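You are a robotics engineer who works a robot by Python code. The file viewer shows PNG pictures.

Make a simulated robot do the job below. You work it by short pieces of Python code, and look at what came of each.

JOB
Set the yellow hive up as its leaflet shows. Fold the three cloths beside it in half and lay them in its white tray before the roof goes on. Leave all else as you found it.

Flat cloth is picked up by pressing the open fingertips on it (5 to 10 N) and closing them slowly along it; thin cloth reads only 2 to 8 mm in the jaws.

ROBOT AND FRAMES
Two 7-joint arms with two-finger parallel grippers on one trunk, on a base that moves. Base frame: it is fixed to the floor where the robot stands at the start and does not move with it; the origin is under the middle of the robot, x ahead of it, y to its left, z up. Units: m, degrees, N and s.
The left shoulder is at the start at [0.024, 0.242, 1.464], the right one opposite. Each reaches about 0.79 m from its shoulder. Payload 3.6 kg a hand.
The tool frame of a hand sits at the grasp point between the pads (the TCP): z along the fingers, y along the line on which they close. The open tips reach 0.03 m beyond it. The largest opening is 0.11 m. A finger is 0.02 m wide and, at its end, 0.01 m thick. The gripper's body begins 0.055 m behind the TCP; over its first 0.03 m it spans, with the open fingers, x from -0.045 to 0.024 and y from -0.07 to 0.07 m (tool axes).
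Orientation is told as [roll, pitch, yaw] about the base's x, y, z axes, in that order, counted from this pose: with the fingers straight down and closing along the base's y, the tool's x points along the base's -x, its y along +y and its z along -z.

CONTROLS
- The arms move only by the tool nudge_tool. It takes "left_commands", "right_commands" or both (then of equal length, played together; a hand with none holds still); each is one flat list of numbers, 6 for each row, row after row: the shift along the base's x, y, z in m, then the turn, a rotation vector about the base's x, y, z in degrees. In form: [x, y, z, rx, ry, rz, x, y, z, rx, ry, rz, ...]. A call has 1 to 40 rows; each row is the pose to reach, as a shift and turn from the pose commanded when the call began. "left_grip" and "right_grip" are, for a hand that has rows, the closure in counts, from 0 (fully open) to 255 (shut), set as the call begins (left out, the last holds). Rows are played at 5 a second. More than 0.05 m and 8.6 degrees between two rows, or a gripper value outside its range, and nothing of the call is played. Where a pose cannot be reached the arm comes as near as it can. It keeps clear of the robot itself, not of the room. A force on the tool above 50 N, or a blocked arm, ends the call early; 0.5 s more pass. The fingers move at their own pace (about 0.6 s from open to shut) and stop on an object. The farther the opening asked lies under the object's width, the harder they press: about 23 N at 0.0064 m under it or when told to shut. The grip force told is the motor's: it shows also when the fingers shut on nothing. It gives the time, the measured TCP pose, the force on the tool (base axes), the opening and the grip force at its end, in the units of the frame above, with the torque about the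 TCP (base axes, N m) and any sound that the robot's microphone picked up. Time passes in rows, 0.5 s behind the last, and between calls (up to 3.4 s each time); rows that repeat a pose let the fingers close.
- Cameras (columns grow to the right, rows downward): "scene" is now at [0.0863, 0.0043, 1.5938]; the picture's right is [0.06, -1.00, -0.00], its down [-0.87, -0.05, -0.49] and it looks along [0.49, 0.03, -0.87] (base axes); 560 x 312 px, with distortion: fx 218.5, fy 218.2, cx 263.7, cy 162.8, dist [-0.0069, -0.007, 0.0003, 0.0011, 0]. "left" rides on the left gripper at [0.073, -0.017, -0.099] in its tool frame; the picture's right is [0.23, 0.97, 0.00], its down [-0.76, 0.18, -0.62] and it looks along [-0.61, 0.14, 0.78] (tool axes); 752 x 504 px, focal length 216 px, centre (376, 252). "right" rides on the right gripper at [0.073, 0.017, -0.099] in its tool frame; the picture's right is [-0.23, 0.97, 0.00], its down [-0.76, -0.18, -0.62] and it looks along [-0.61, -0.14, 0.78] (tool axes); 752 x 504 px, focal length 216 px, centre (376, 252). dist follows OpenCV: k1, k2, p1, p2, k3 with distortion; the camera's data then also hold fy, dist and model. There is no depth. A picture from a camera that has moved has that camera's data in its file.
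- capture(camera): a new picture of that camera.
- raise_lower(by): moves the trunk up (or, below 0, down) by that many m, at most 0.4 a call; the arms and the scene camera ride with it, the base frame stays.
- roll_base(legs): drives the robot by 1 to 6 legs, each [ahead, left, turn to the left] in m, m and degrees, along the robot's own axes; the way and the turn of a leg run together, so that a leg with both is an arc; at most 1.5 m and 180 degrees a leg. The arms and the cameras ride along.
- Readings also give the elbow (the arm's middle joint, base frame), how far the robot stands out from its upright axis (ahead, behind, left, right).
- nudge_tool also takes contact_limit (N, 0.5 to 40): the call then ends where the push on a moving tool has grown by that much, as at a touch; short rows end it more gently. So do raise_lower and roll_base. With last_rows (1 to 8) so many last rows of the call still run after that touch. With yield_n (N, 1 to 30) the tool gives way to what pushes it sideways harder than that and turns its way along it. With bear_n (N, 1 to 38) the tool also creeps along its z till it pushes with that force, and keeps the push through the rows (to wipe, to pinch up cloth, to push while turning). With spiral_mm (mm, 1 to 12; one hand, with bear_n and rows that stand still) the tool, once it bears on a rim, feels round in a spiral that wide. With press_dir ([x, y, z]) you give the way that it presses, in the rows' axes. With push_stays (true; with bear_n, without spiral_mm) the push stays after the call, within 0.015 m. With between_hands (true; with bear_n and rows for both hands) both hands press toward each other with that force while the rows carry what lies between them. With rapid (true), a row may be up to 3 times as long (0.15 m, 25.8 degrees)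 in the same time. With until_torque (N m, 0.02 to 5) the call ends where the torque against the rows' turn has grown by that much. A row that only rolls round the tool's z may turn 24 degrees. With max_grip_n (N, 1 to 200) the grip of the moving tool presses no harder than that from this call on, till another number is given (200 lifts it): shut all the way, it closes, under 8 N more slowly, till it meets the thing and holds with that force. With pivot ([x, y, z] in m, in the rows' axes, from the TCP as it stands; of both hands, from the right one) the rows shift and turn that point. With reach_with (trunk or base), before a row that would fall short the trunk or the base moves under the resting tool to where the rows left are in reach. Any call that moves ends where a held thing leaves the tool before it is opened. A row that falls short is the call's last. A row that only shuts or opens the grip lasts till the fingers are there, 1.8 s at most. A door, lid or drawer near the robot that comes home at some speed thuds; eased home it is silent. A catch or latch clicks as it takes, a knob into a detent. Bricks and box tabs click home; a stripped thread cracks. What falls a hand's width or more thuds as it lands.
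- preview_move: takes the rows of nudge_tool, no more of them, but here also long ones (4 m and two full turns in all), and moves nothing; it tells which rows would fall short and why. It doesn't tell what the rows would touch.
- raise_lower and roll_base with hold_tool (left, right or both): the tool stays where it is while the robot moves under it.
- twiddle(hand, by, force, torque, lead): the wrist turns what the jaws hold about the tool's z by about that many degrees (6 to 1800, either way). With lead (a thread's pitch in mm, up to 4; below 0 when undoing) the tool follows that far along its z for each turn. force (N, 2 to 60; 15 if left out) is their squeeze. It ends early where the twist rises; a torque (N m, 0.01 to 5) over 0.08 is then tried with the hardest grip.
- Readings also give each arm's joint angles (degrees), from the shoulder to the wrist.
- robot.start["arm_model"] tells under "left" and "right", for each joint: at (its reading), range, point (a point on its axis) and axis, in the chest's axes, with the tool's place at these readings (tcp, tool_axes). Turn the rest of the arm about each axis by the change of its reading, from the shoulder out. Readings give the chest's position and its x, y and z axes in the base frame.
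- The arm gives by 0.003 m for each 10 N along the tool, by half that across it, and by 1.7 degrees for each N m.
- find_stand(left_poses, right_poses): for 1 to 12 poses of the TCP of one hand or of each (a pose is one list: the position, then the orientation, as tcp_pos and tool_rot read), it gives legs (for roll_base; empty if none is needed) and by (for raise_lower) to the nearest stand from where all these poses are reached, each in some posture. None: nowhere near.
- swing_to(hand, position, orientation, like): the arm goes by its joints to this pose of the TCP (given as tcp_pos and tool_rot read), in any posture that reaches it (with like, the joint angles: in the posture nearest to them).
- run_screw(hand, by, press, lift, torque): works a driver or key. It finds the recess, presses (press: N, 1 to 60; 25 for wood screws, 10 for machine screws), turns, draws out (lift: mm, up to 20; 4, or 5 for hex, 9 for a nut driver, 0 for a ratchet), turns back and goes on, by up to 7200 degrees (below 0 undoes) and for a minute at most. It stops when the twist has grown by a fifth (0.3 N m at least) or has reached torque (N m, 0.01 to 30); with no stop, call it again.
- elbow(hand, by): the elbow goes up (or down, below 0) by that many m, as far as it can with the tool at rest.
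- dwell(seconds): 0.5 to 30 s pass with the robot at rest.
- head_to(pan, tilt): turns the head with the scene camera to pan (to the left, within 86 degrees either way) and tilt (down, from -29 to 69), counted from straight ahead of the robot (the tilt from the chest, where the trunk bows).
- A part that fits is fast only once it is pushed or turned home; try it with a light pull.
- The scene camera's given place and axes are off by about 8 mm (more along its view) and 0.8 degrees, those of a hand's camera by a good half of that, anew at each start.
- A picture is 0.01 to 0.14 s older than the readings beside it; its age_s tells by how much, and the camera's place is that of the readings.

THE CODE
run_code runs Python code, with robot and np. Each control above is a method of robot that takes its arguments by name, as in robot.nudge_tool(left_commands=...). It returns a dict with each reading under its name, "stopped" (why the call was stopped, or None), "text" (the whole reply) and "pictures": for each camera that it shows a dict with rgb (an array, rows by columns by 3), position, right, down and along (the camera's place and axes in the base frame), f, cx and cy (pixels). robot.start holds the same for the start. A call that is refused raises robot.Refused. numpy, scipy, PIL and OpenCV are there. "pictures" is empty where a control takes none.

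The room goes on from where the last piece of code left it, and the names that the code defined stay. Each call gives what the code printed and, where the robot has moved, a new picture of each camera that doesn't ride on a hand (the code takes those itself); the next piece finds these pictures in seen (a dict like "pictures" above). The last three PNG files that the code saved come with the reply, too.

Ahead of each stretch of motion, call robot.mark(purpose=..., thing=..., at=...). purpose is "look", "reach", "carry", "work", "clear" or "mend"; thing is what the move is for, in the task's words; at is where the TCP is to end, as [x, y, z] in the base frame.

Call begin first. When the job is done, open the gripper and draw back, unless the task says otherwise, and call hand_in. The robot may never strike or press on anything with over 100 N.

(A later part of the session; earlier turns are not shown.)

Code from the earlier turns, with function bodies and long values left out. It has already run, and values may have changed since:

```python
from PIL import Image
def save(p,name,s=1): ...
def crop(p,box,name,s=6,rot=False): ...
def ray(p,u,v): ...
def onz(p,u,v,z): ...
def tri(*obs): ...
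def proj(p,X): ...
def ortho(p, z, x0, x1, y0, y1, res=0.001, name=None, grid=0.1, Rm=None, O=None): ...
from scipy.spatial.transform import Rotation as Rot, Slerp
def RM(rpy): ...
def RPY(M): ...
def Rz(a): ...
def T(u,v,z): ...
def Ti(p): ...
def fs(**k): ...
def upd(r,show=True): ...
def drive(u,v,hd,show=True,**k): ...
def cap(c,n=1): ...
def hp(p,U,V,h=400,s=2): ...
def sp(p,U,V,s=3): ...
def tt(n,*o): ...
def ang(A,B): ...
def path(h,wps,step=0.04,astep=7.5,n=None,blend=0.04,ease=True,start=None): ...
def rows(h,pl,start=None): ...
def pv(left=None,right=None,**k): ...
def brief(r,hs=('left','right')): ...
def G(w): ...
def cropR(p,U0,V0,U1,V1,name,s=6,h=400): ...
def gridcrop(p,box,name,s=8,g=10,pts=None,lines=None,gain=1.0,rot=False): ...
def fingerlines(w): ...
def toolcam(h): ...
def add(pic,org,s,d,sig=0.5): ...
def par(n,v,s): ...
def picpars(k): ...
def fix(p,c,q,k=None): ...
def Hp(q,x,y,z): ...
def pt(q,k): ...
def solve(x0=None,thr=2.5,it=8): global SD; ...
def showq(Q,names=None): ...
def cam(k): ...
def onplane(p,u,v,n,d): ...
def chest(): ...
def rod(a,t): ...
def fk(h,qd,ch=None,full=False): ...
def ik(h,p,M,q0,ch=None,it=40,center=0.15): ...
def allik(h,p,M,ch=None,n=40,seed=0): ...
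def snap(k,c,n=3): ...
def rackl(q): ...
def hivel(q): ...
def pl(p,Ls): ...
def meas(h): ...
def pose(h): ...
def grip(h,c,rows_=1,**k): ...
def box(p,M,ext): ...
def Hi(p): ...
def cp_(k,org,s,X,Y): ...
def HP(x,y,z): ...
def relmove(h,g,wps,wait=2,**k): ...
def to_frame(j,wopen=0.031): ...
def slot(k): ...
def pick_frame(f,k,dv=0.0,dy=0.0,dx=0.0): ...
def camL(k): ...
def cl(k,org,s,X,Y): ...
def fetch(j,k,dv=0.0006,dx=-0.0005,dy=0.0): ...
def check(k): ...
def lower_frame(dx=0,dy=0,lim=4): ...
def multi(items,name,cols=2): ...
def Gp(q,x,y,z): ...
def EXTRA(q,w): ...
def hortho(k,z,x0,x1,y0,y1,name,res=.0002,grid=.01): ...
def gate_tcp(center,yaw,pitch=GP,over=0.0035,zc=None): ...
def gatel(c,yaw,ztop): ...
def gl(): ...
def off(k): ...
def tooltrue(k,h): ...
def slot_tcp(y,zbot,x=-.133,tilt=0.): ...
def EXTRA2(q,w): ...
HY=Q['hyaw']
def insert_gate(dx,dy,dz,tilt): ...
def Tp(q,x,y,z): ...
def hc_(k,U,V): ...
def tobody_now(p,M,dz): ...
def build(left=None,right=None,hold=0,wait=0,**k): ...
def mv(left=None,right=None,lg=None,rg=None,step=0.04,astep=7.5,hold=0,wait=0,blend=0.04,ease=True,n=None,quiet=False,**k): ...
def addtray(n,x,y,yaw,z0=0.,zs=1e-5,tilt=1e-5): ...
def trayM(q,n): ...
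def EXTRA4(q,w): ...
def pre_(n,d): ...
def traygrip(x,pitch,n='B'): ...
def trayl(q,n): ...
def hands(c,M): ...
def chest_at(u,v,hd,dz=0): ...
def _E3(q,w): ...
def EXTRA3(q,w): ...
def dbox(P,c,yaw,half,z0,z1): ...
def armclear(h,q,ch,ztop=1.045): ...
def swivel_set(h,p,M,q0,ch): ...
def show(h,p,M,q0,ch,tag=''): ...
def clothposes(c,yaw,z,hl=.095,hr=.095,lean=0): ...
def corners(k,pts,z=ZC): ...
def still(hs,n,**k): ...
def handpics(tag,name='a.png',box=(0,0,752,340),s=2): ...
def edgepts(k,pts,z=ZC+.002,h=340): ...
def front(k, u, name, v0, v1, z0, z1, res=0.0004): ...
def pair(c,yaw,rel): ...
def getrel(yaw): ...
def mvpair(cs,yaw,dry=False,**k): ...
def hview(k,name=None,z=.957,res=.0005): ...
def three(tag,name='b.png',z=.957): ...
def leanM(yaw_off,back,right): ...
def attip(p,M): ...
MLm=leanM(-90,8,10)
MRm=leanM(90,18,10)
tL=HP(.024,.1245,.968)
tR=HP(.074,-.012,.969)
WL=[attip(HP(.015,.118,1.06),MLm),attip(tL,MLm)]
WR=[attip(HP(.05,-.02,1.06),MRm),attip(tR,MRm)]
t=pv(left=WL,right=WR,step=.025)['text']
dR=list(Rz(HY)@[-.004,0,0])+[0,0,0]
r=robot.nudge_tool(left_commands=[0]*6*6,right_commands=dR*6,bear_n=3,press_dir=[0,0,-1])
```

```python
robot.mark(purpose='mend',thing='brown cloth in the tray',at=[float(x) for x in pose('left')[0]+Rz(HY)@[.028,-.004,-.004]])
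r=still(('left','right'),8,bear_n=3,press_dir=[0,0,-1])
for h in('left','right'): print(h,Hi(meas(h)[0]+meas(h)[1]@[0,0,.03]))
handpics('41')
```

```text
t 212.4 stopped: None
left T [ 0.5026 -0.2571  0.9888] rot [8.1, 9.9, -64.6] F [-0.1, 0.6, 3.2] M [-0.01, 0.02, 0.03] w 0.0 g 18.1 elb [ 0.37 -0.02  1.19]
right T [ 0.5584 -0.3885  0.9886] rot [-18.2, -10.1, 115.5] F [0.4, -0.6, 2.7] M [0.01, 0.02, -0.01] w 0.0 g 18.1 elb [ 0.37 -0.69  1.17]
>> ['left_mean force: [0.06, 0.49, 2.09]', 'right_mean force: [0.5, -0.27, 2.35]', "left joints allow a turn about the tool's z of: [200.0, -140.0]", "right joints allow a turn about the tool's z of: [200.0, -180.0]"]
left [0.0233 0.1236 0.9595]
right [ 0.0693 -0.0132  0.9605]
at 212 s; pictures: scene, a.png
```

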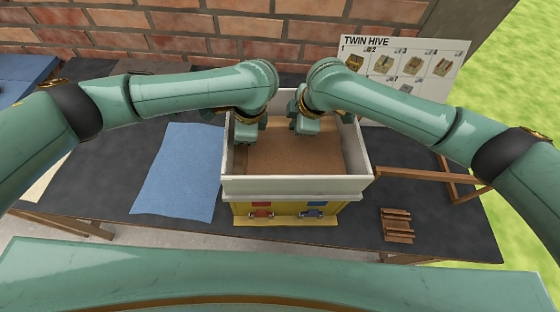

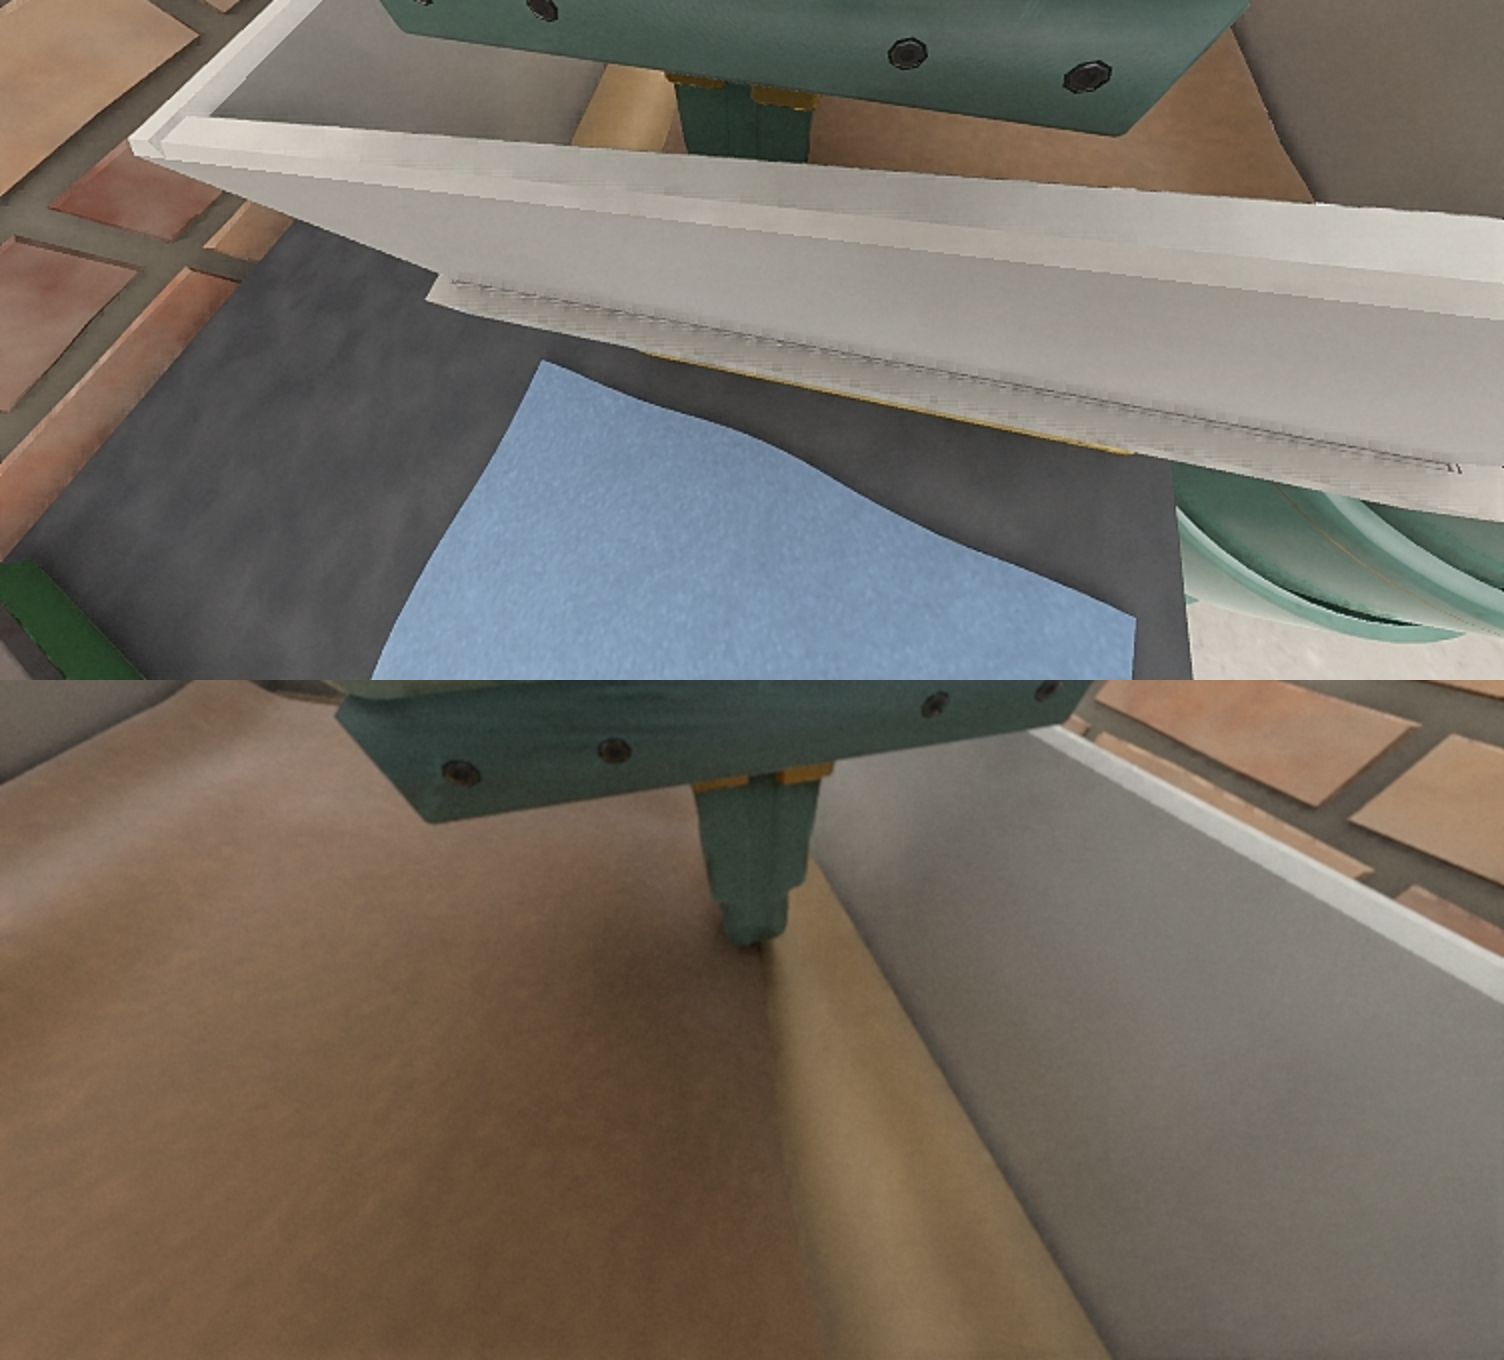

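```python
d=Rz(HY)@np.array([.028,-.004,0]);n=8
L=[];R_=[]
for i in range(1,n+1):
    s=(1-np.cos(np.pi*i/n))/2
    L+=[float(x) for x in d*s]+[0,0,0];R_+=[0]*6
r=robot.nudge_tool(left_commands=L,right_commands=R_,bear_n=3,press_dir=[0,0,-1]);upd(r,False);CMD={};brief(r)
for h in('left','right'): print(h,Hi(meas(h)[0]+meas(h)[1]@[0,0,.03]))
handpics('42')
```

```text
t 214.3 stopped: None
left T [ 0.5308 -0.2582  0.9889] rot [8.0, 9.9, -64.6] F [-1.2, -0.2, 3.6] M [-0.01, 0.04, 0.01] w 0.0 g 18.3 elb [ 0.38 -0.04  1.19]
right T [ 0.5583 -0.3886  0.9887] rot [-18.2, -10.1, 115.5] F [0.7, 0.0, 2.7] M [0.01, 0.04, 0.0] w 0.0 g 17.6 elb [ 0.37 -0.69  1.17]
>> ["left joints allow a turn about the tool's z of: [190.0, -150.0]", "right joints allow a turn about the tool's z of: [200.0, -180.0]"]
left [0.0512 0.1194 0.9596]
right [ 0.0692 -0.0134  0.9606]
at 214 s; pictures: scene, a.png
```

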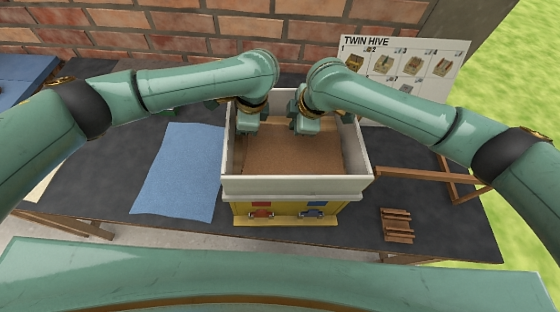

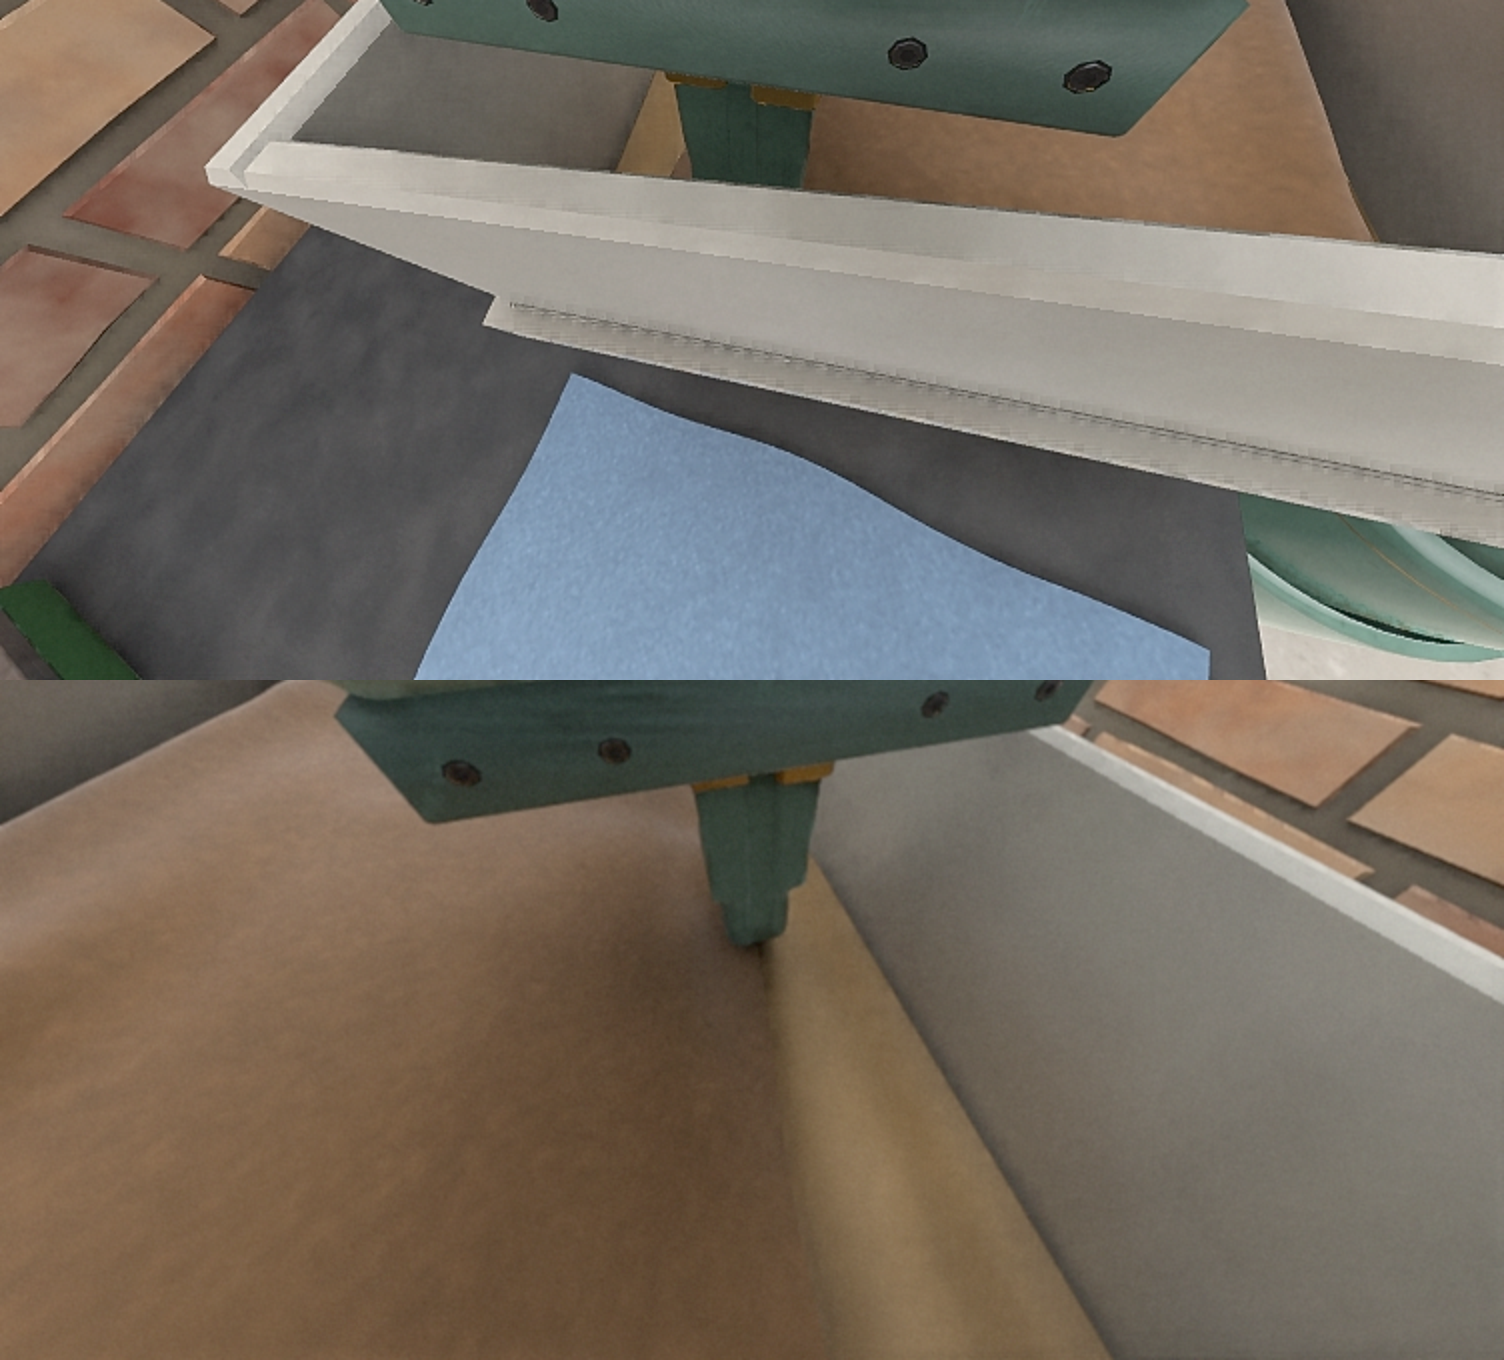

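```python
pl_,pr_=clothposes(HP(0.0,0,0),HY,1.10,.075,.075)
robot.mark(purpose='clear',thing='brown cloth in the tray',at=[float(x) for x in pl_[0]])
pL,ML_=pose('left');pR,MR_=pose('right')
W=dict(left=[(pL+Rz(HY)@[-.003,-.003,.03],ML_),pl_],right=[(pR+Rz(HY)@[-.003,-.003,.03],MR_),pr_])
print(pv(**W))
r=mv(**W,step=.03)
handpics('43');snap('S43','scene');three('43')
```

```text
every row is in reach
{'stopped': None, 'text': 'every row is in reach', 'every row is in reach': '', 'pictures': {}}
t 216.4 stopped: None
left T [ 0.4889 -0.3022  1.1289] rot [-0.2, 0.2, -64.8] F [0.1, 0.0, 0.1] M [-0.01, 0.0, 0.01] w 0.0 g 18.2 elb [ 0.4  -0.03  1.27]
right T [ 0.5056 -0.4516  1.1283] rot [0.0, 0.0, 115.4] F [0.1, -0.1, 0.0] M [0.01, 0.02, -0.02] w 0.0 g 18.5 elb [ 0.4  -0.72  1.29]
>> ["left joints allow a turn about the tool's z of: [230.0, -190.0]", "right joints allow a turn about the tool's z of: [190.0, -220.0]"]
at 216 s; pictures: scene, a.png, b.png
```

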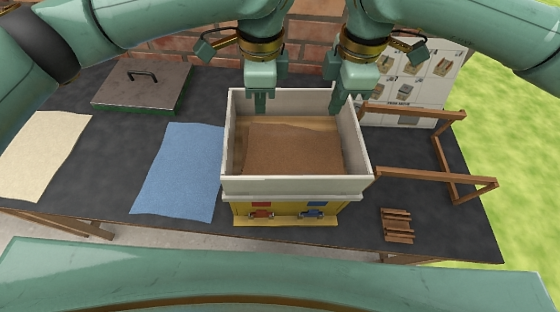

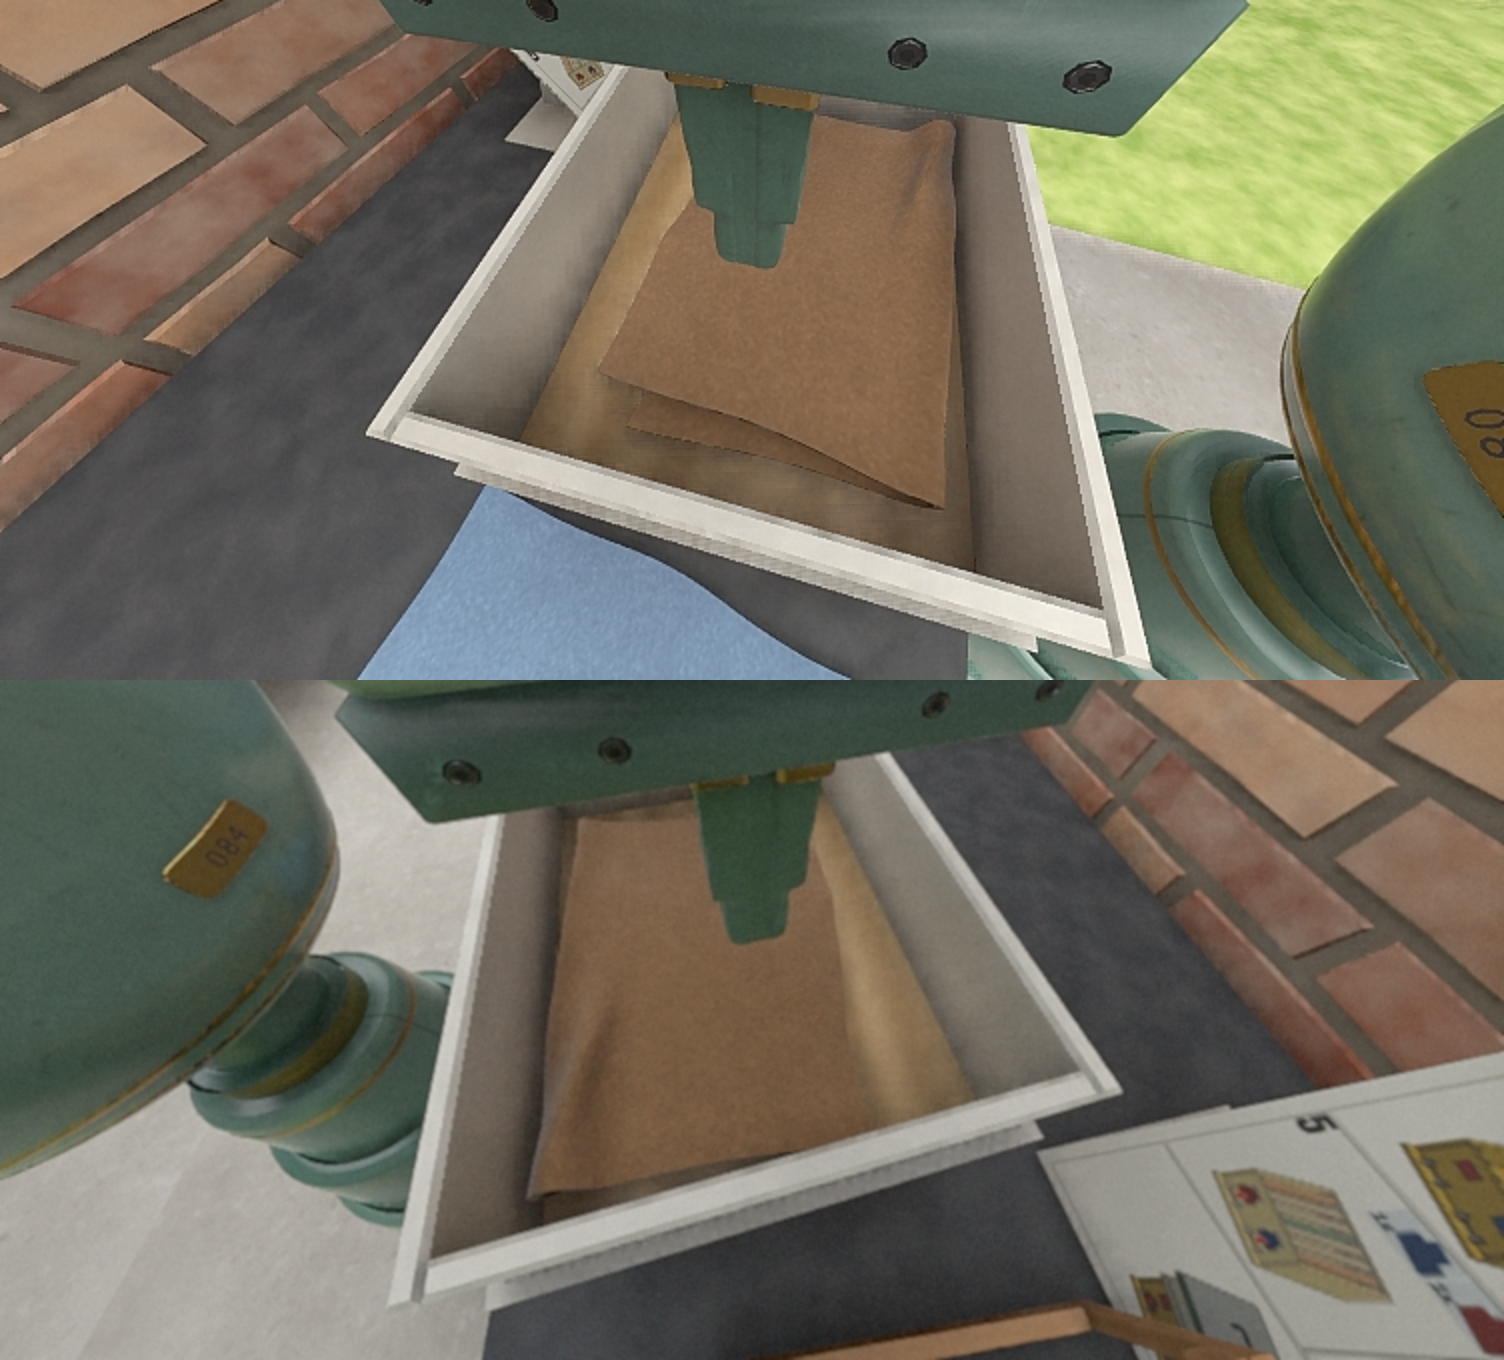

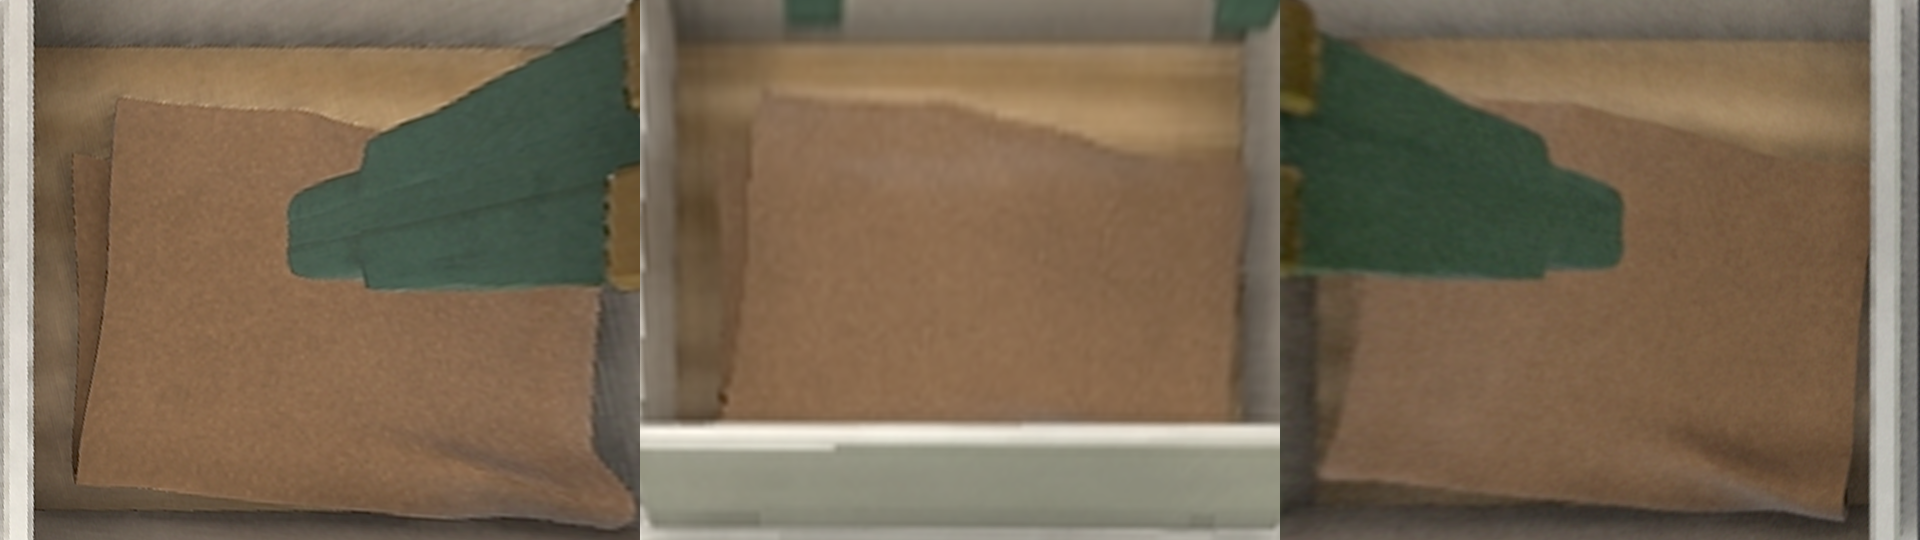

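```python
def fromA(x,y,which=0,s=2,box=(0,0,752,340)):
    y=y-680*which
    return box[2]-x/s-0.5, box[3]-y/s-0.5
for nm,(x,y),z in [('top corner',(598,371),.958),('lower corner',(627,428),.955),('fold L',(943,508),.957),('top edge mid',(665,232),.957),('lower edge',(641,391),.955)]:
    print(nm,Hi(onz(cam('L43'),*fromA(x,y),z)))
for nm,(x,y),z in [('fold R',(529,1197),.965),('edge',(836,905),.957),('edge',(850,1030),.957),('edge',(872,1125),.957),('side',(795,1152),.957)]:
    print(nm,Hi(onz(cam('R43'),*fromA(x,y,1),z)))
im=hview('R43',z=.957);im2=hview('S43',z=.957)
def stretch(im):
    a=np.array(im).astype(float);g=a.sum(2);from scipy.ndimage import gaussian_filter as gf
    d=gf(g,1.5)-gf(g,12);return Image.fromarray(np.clip(128+d*6,0,255).astype('uint8')).convert('RGB')
a=Image.new('RGB',(im.width*2,im.height));a.paste(stretch(im2),(0,0));a.paste(stretch(im),(im.width,0));a.save('a.png')
```

```text
top corner [0.0855 0.1013 0.958 ]
lower corner [0.0586 0.1243 0.955 ]
fold L [-0.1063  0.1222  0.957 ]
top edge mid [0.0798 0.0041 0.957 ]
lower edge [0.0581 0.1053 0.955 ]
fold R [-0.1212 -0.1222  0.965 ]
edge [0.0834 0.0042 0.957 ]
edge [ 0.0601 -0.0828  0.957 ]
edge [ 0.0532 -0.1322  0.957 ]
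side [ 0.0093 -0.1342  0.957 ]
at 216 s; pictures: a.png
```

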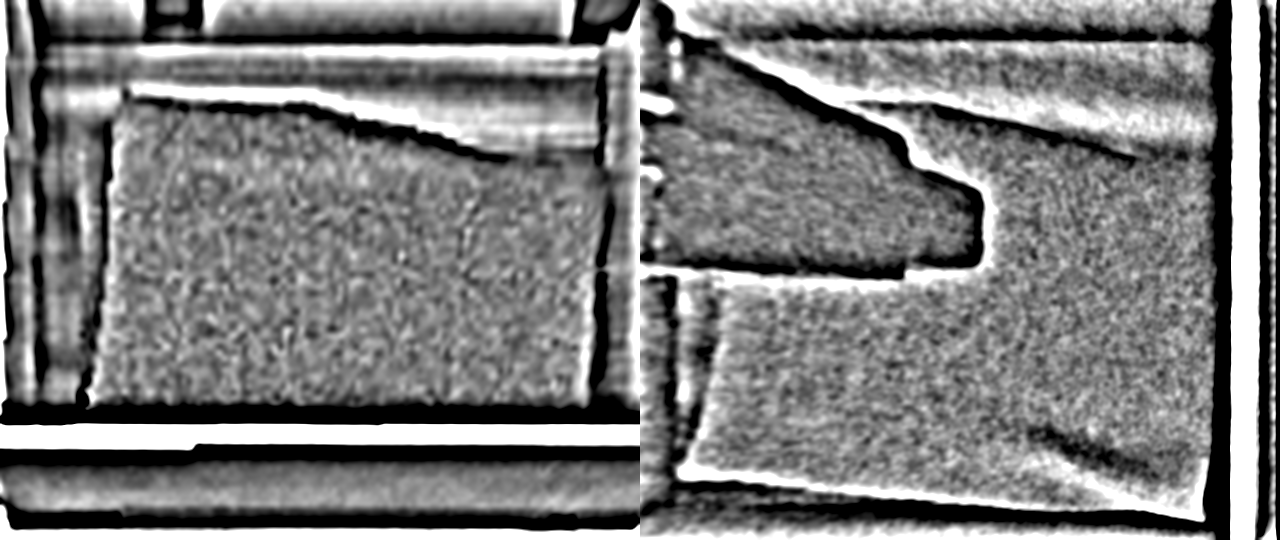

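```python
M2=leanM(-90,22,10)
a0=attip(HP(.045,.080,1.04),M2);a1=attip(HP(.078,.085,.978),M2);a2=attip(HP(.080,.085,.9625),M2)
robot.mark(purpose='mend',thing='top layer of the brown cloth',at=[float(x) for x in a2[0]])
W=dict(left=[a0,a1,a2])
t=pv(**W)
if 'every row' in t['text']:
    r=mv(**W,step=.025,blend=.015)
    for h in('left',): print(h,Hi(meas(h)[0]+meas(h)[1]@[0,0,.03]))
    handpics('44')
```

```text
every row is in reach
t 218.4 stopped: None
left T [ 0.5563 -0.2894  0.9894] rot [22.1, 10.0, -64.7] F [0.6, -0.3, 1.0] M [0.05, 0.0, 0.04] w 0.0 g 18.3 elb [ 0.38 -0.06  1.19]
>> ["left joints allow a turn about the tool's z of: [200.0, -180.0]"]
left [0.0802 0.0853 0.962 ]
at 218 s; pictures: scene, a.png
```

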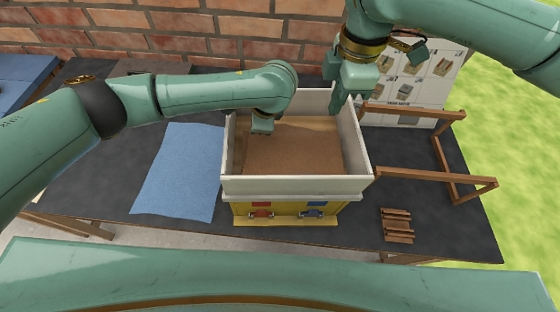

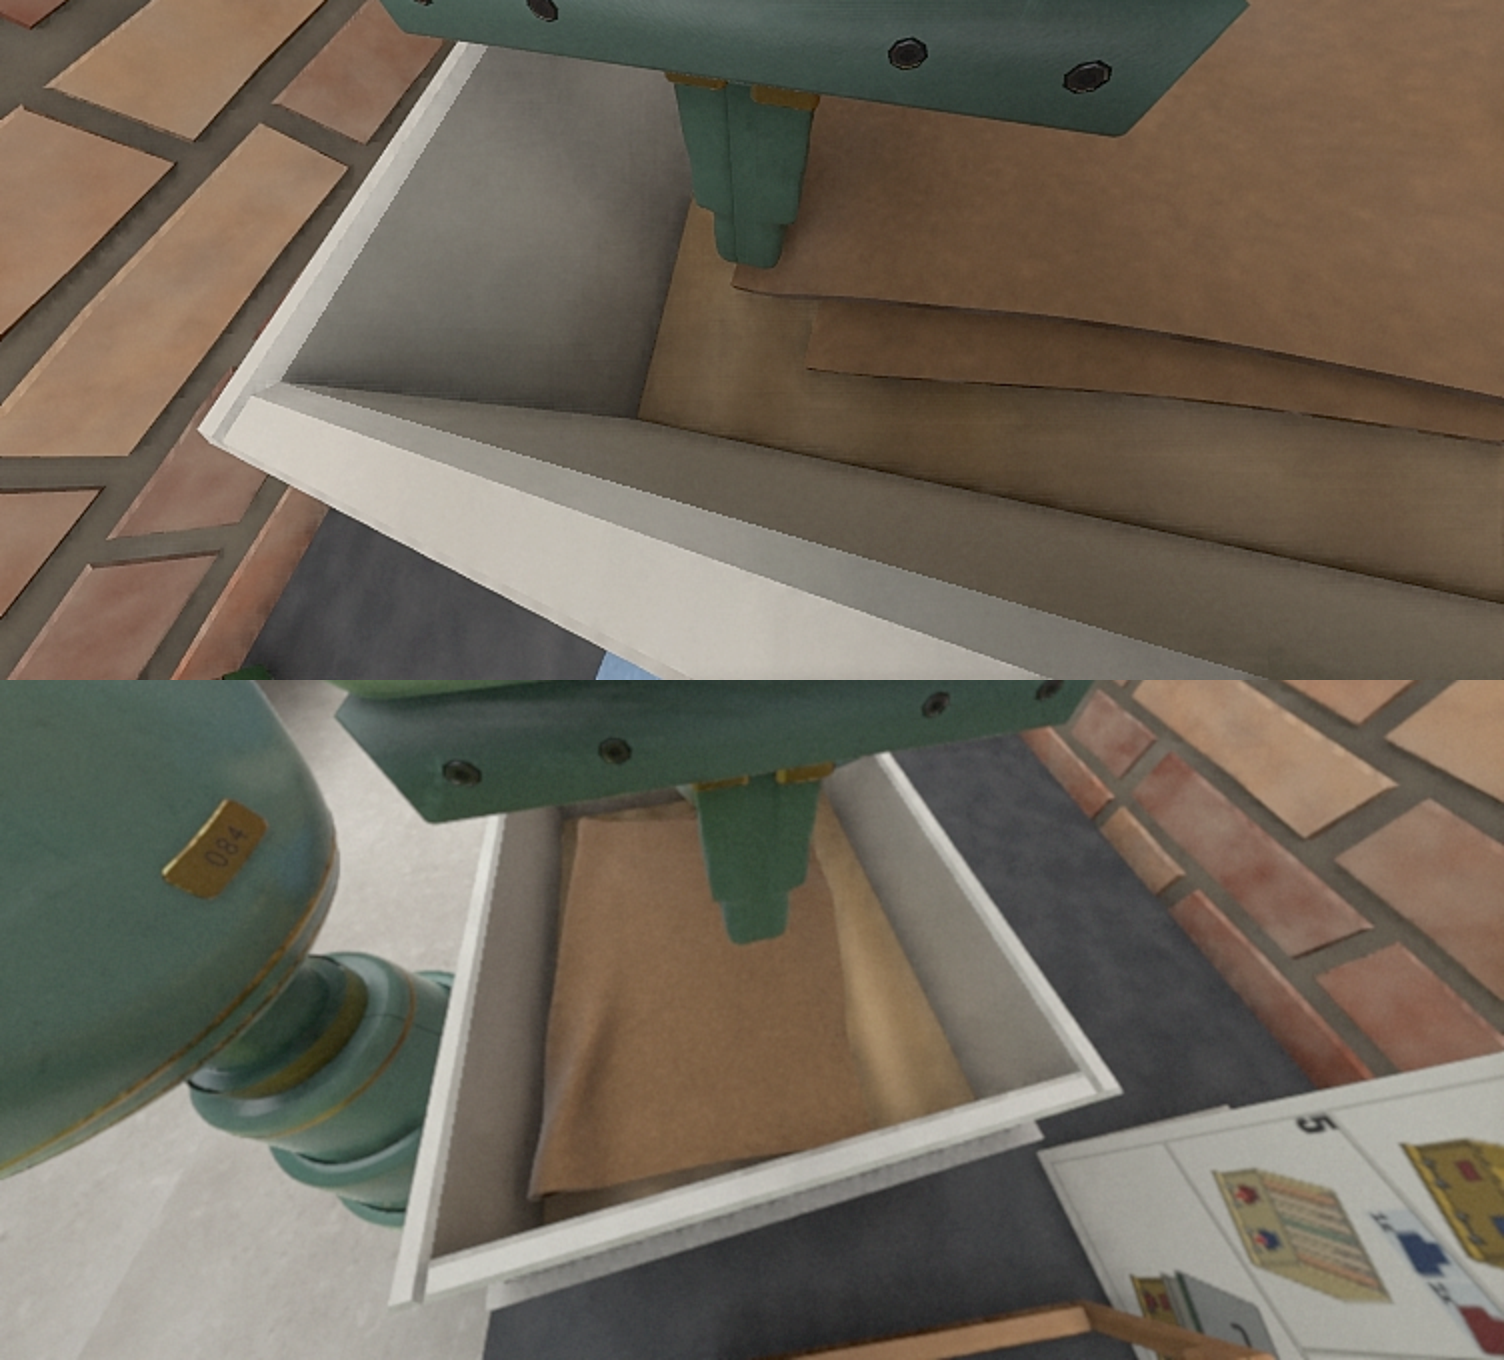

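```python
d=Rz(HY)@np.array([-.008,.022,0]);n=7
L=[0]*6*3
for i in range(1,n+1):
    s=(1-np.cos(np.pi*i/n))/2
    L+=[float(x) for x in d*s]+[0,0,0]
r=robot.nudge_tool(left_commands=L,bear_n=3,press_dir=[0,0,-1]);upd(r,False);CMD['left']=None;brief(r,['left'])
for h in('left',): print(h,Hi(meas(h)[0]+meas(h)[1]@[0,0,.03]))
handpics('45')
```

```text
t 220.7 stopped: None
left T [ 0.5464 -0.2694  0.9889] rot [22.1, 9.8, -64.8] F [1.1, -0.9, 2.9] M [0.03, -0.03, 0.04] w 0.0 g 18.0 elb [ 0.38 -0.04  1.19]
>> ["left joints allow a turn about the tool's z of: [200.0, -180.0]"]
left [0.0726 0.1062 0.9615]
at 221 s; pictures: scene, a.png
```

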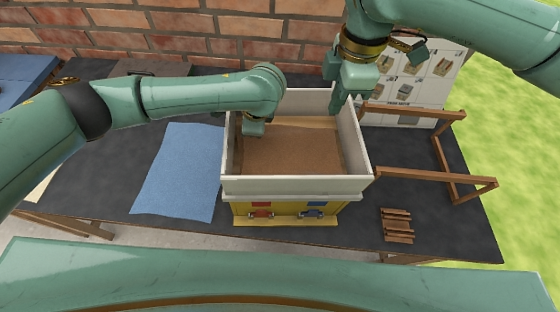

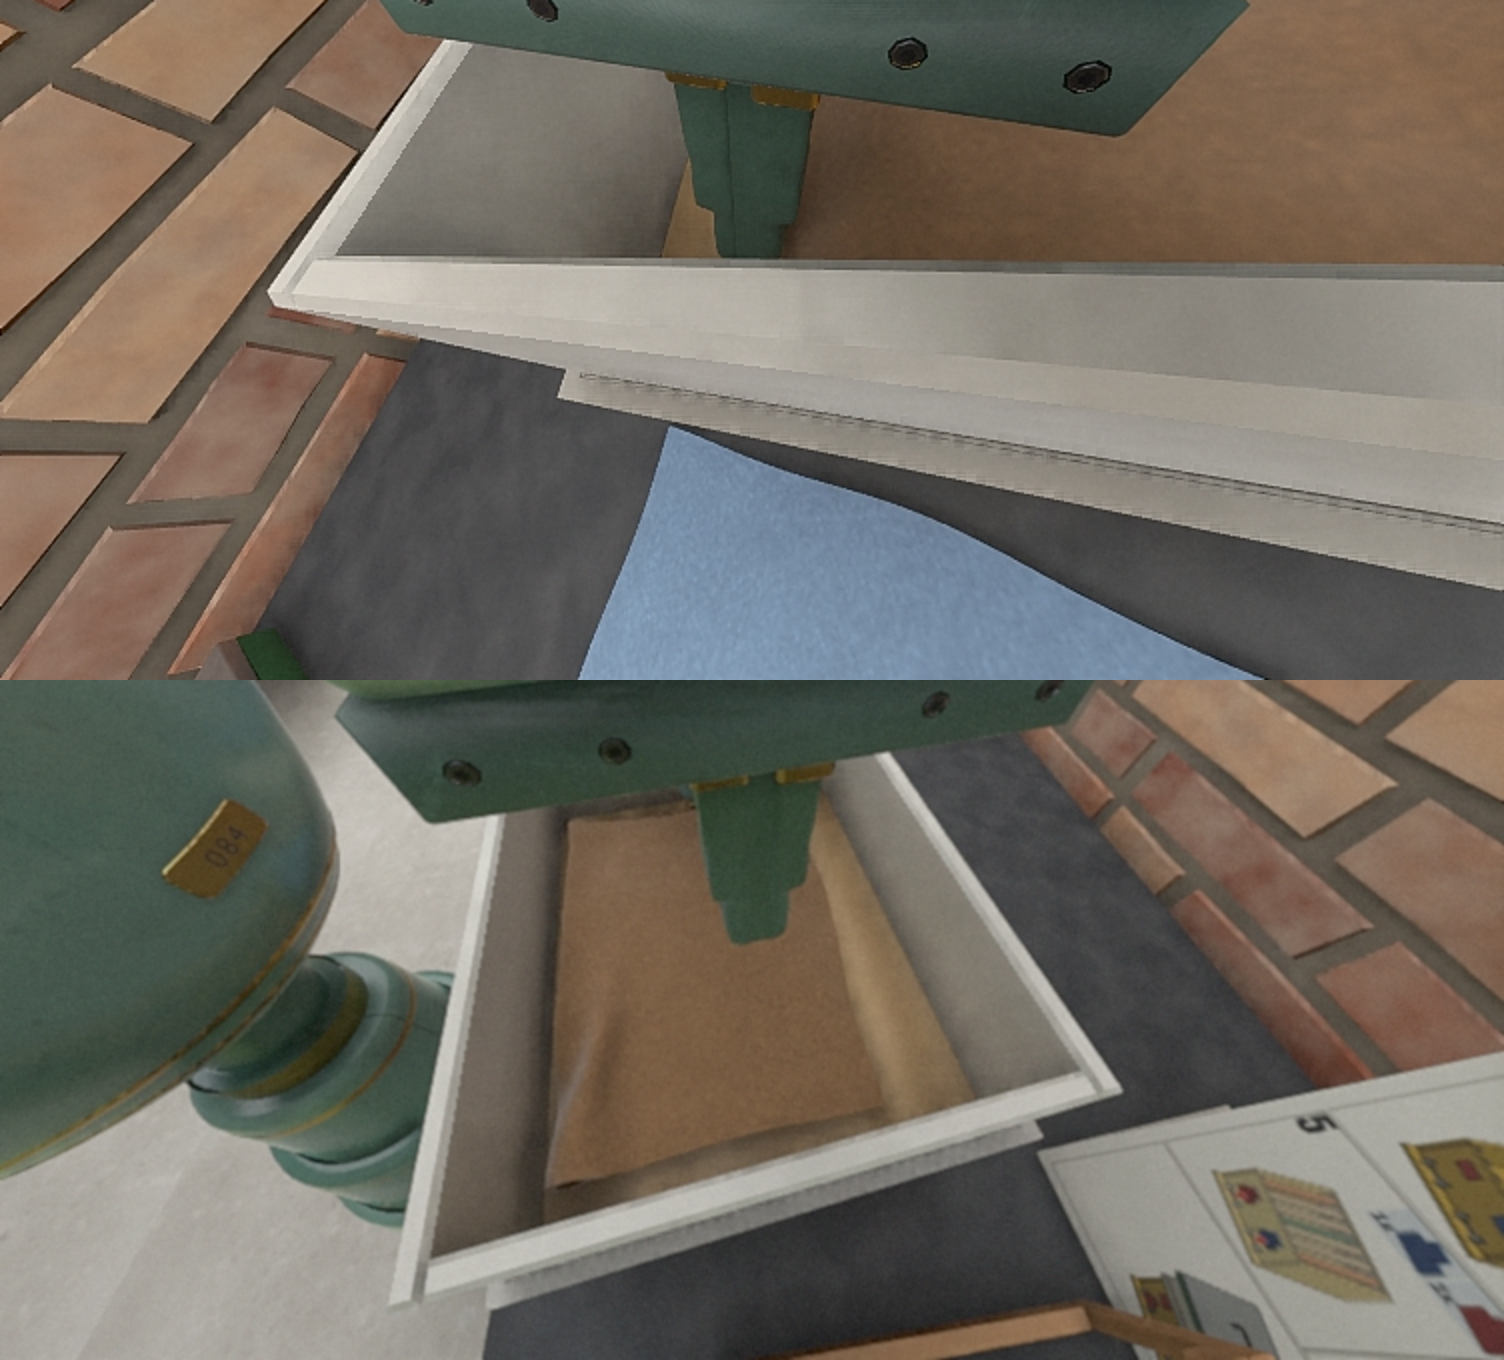

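```python
robot.mark(purpose='clear',thing='brown cloth in the tray',at=[float(x) for x in pl_[0]])
pL,ML_=pose('left')
W=dict(left=[(pL+Rz(HY)@[-.008,-.003,.03],ML_),(pL+Rz(HY)@[-.04,-.015,.09],leanM(-90,12,5)),pl_])
print(pv(**W)['text'])
r=mv(**W,step=.03,lg=None)
handpics('46');snap('S46','scene');three('46')
```

```text
every row is in reach
every row is in reach
t 223.3 stopped: None
left T [ 0.4875 -0.3009  1.1284] rot [-0.3, 0.4, -64.5] F [-0.2, 0.0, 0.1] M [0.02, -0.02, 0.02] w 0.0 g 17.7 elb [ 0.4  -0.03  1.28]
>> ["left joints allow a turn about the tool's z of: [230.0, -190.0]"]
at 223 s; pictures: scene, a.png, b.png
```

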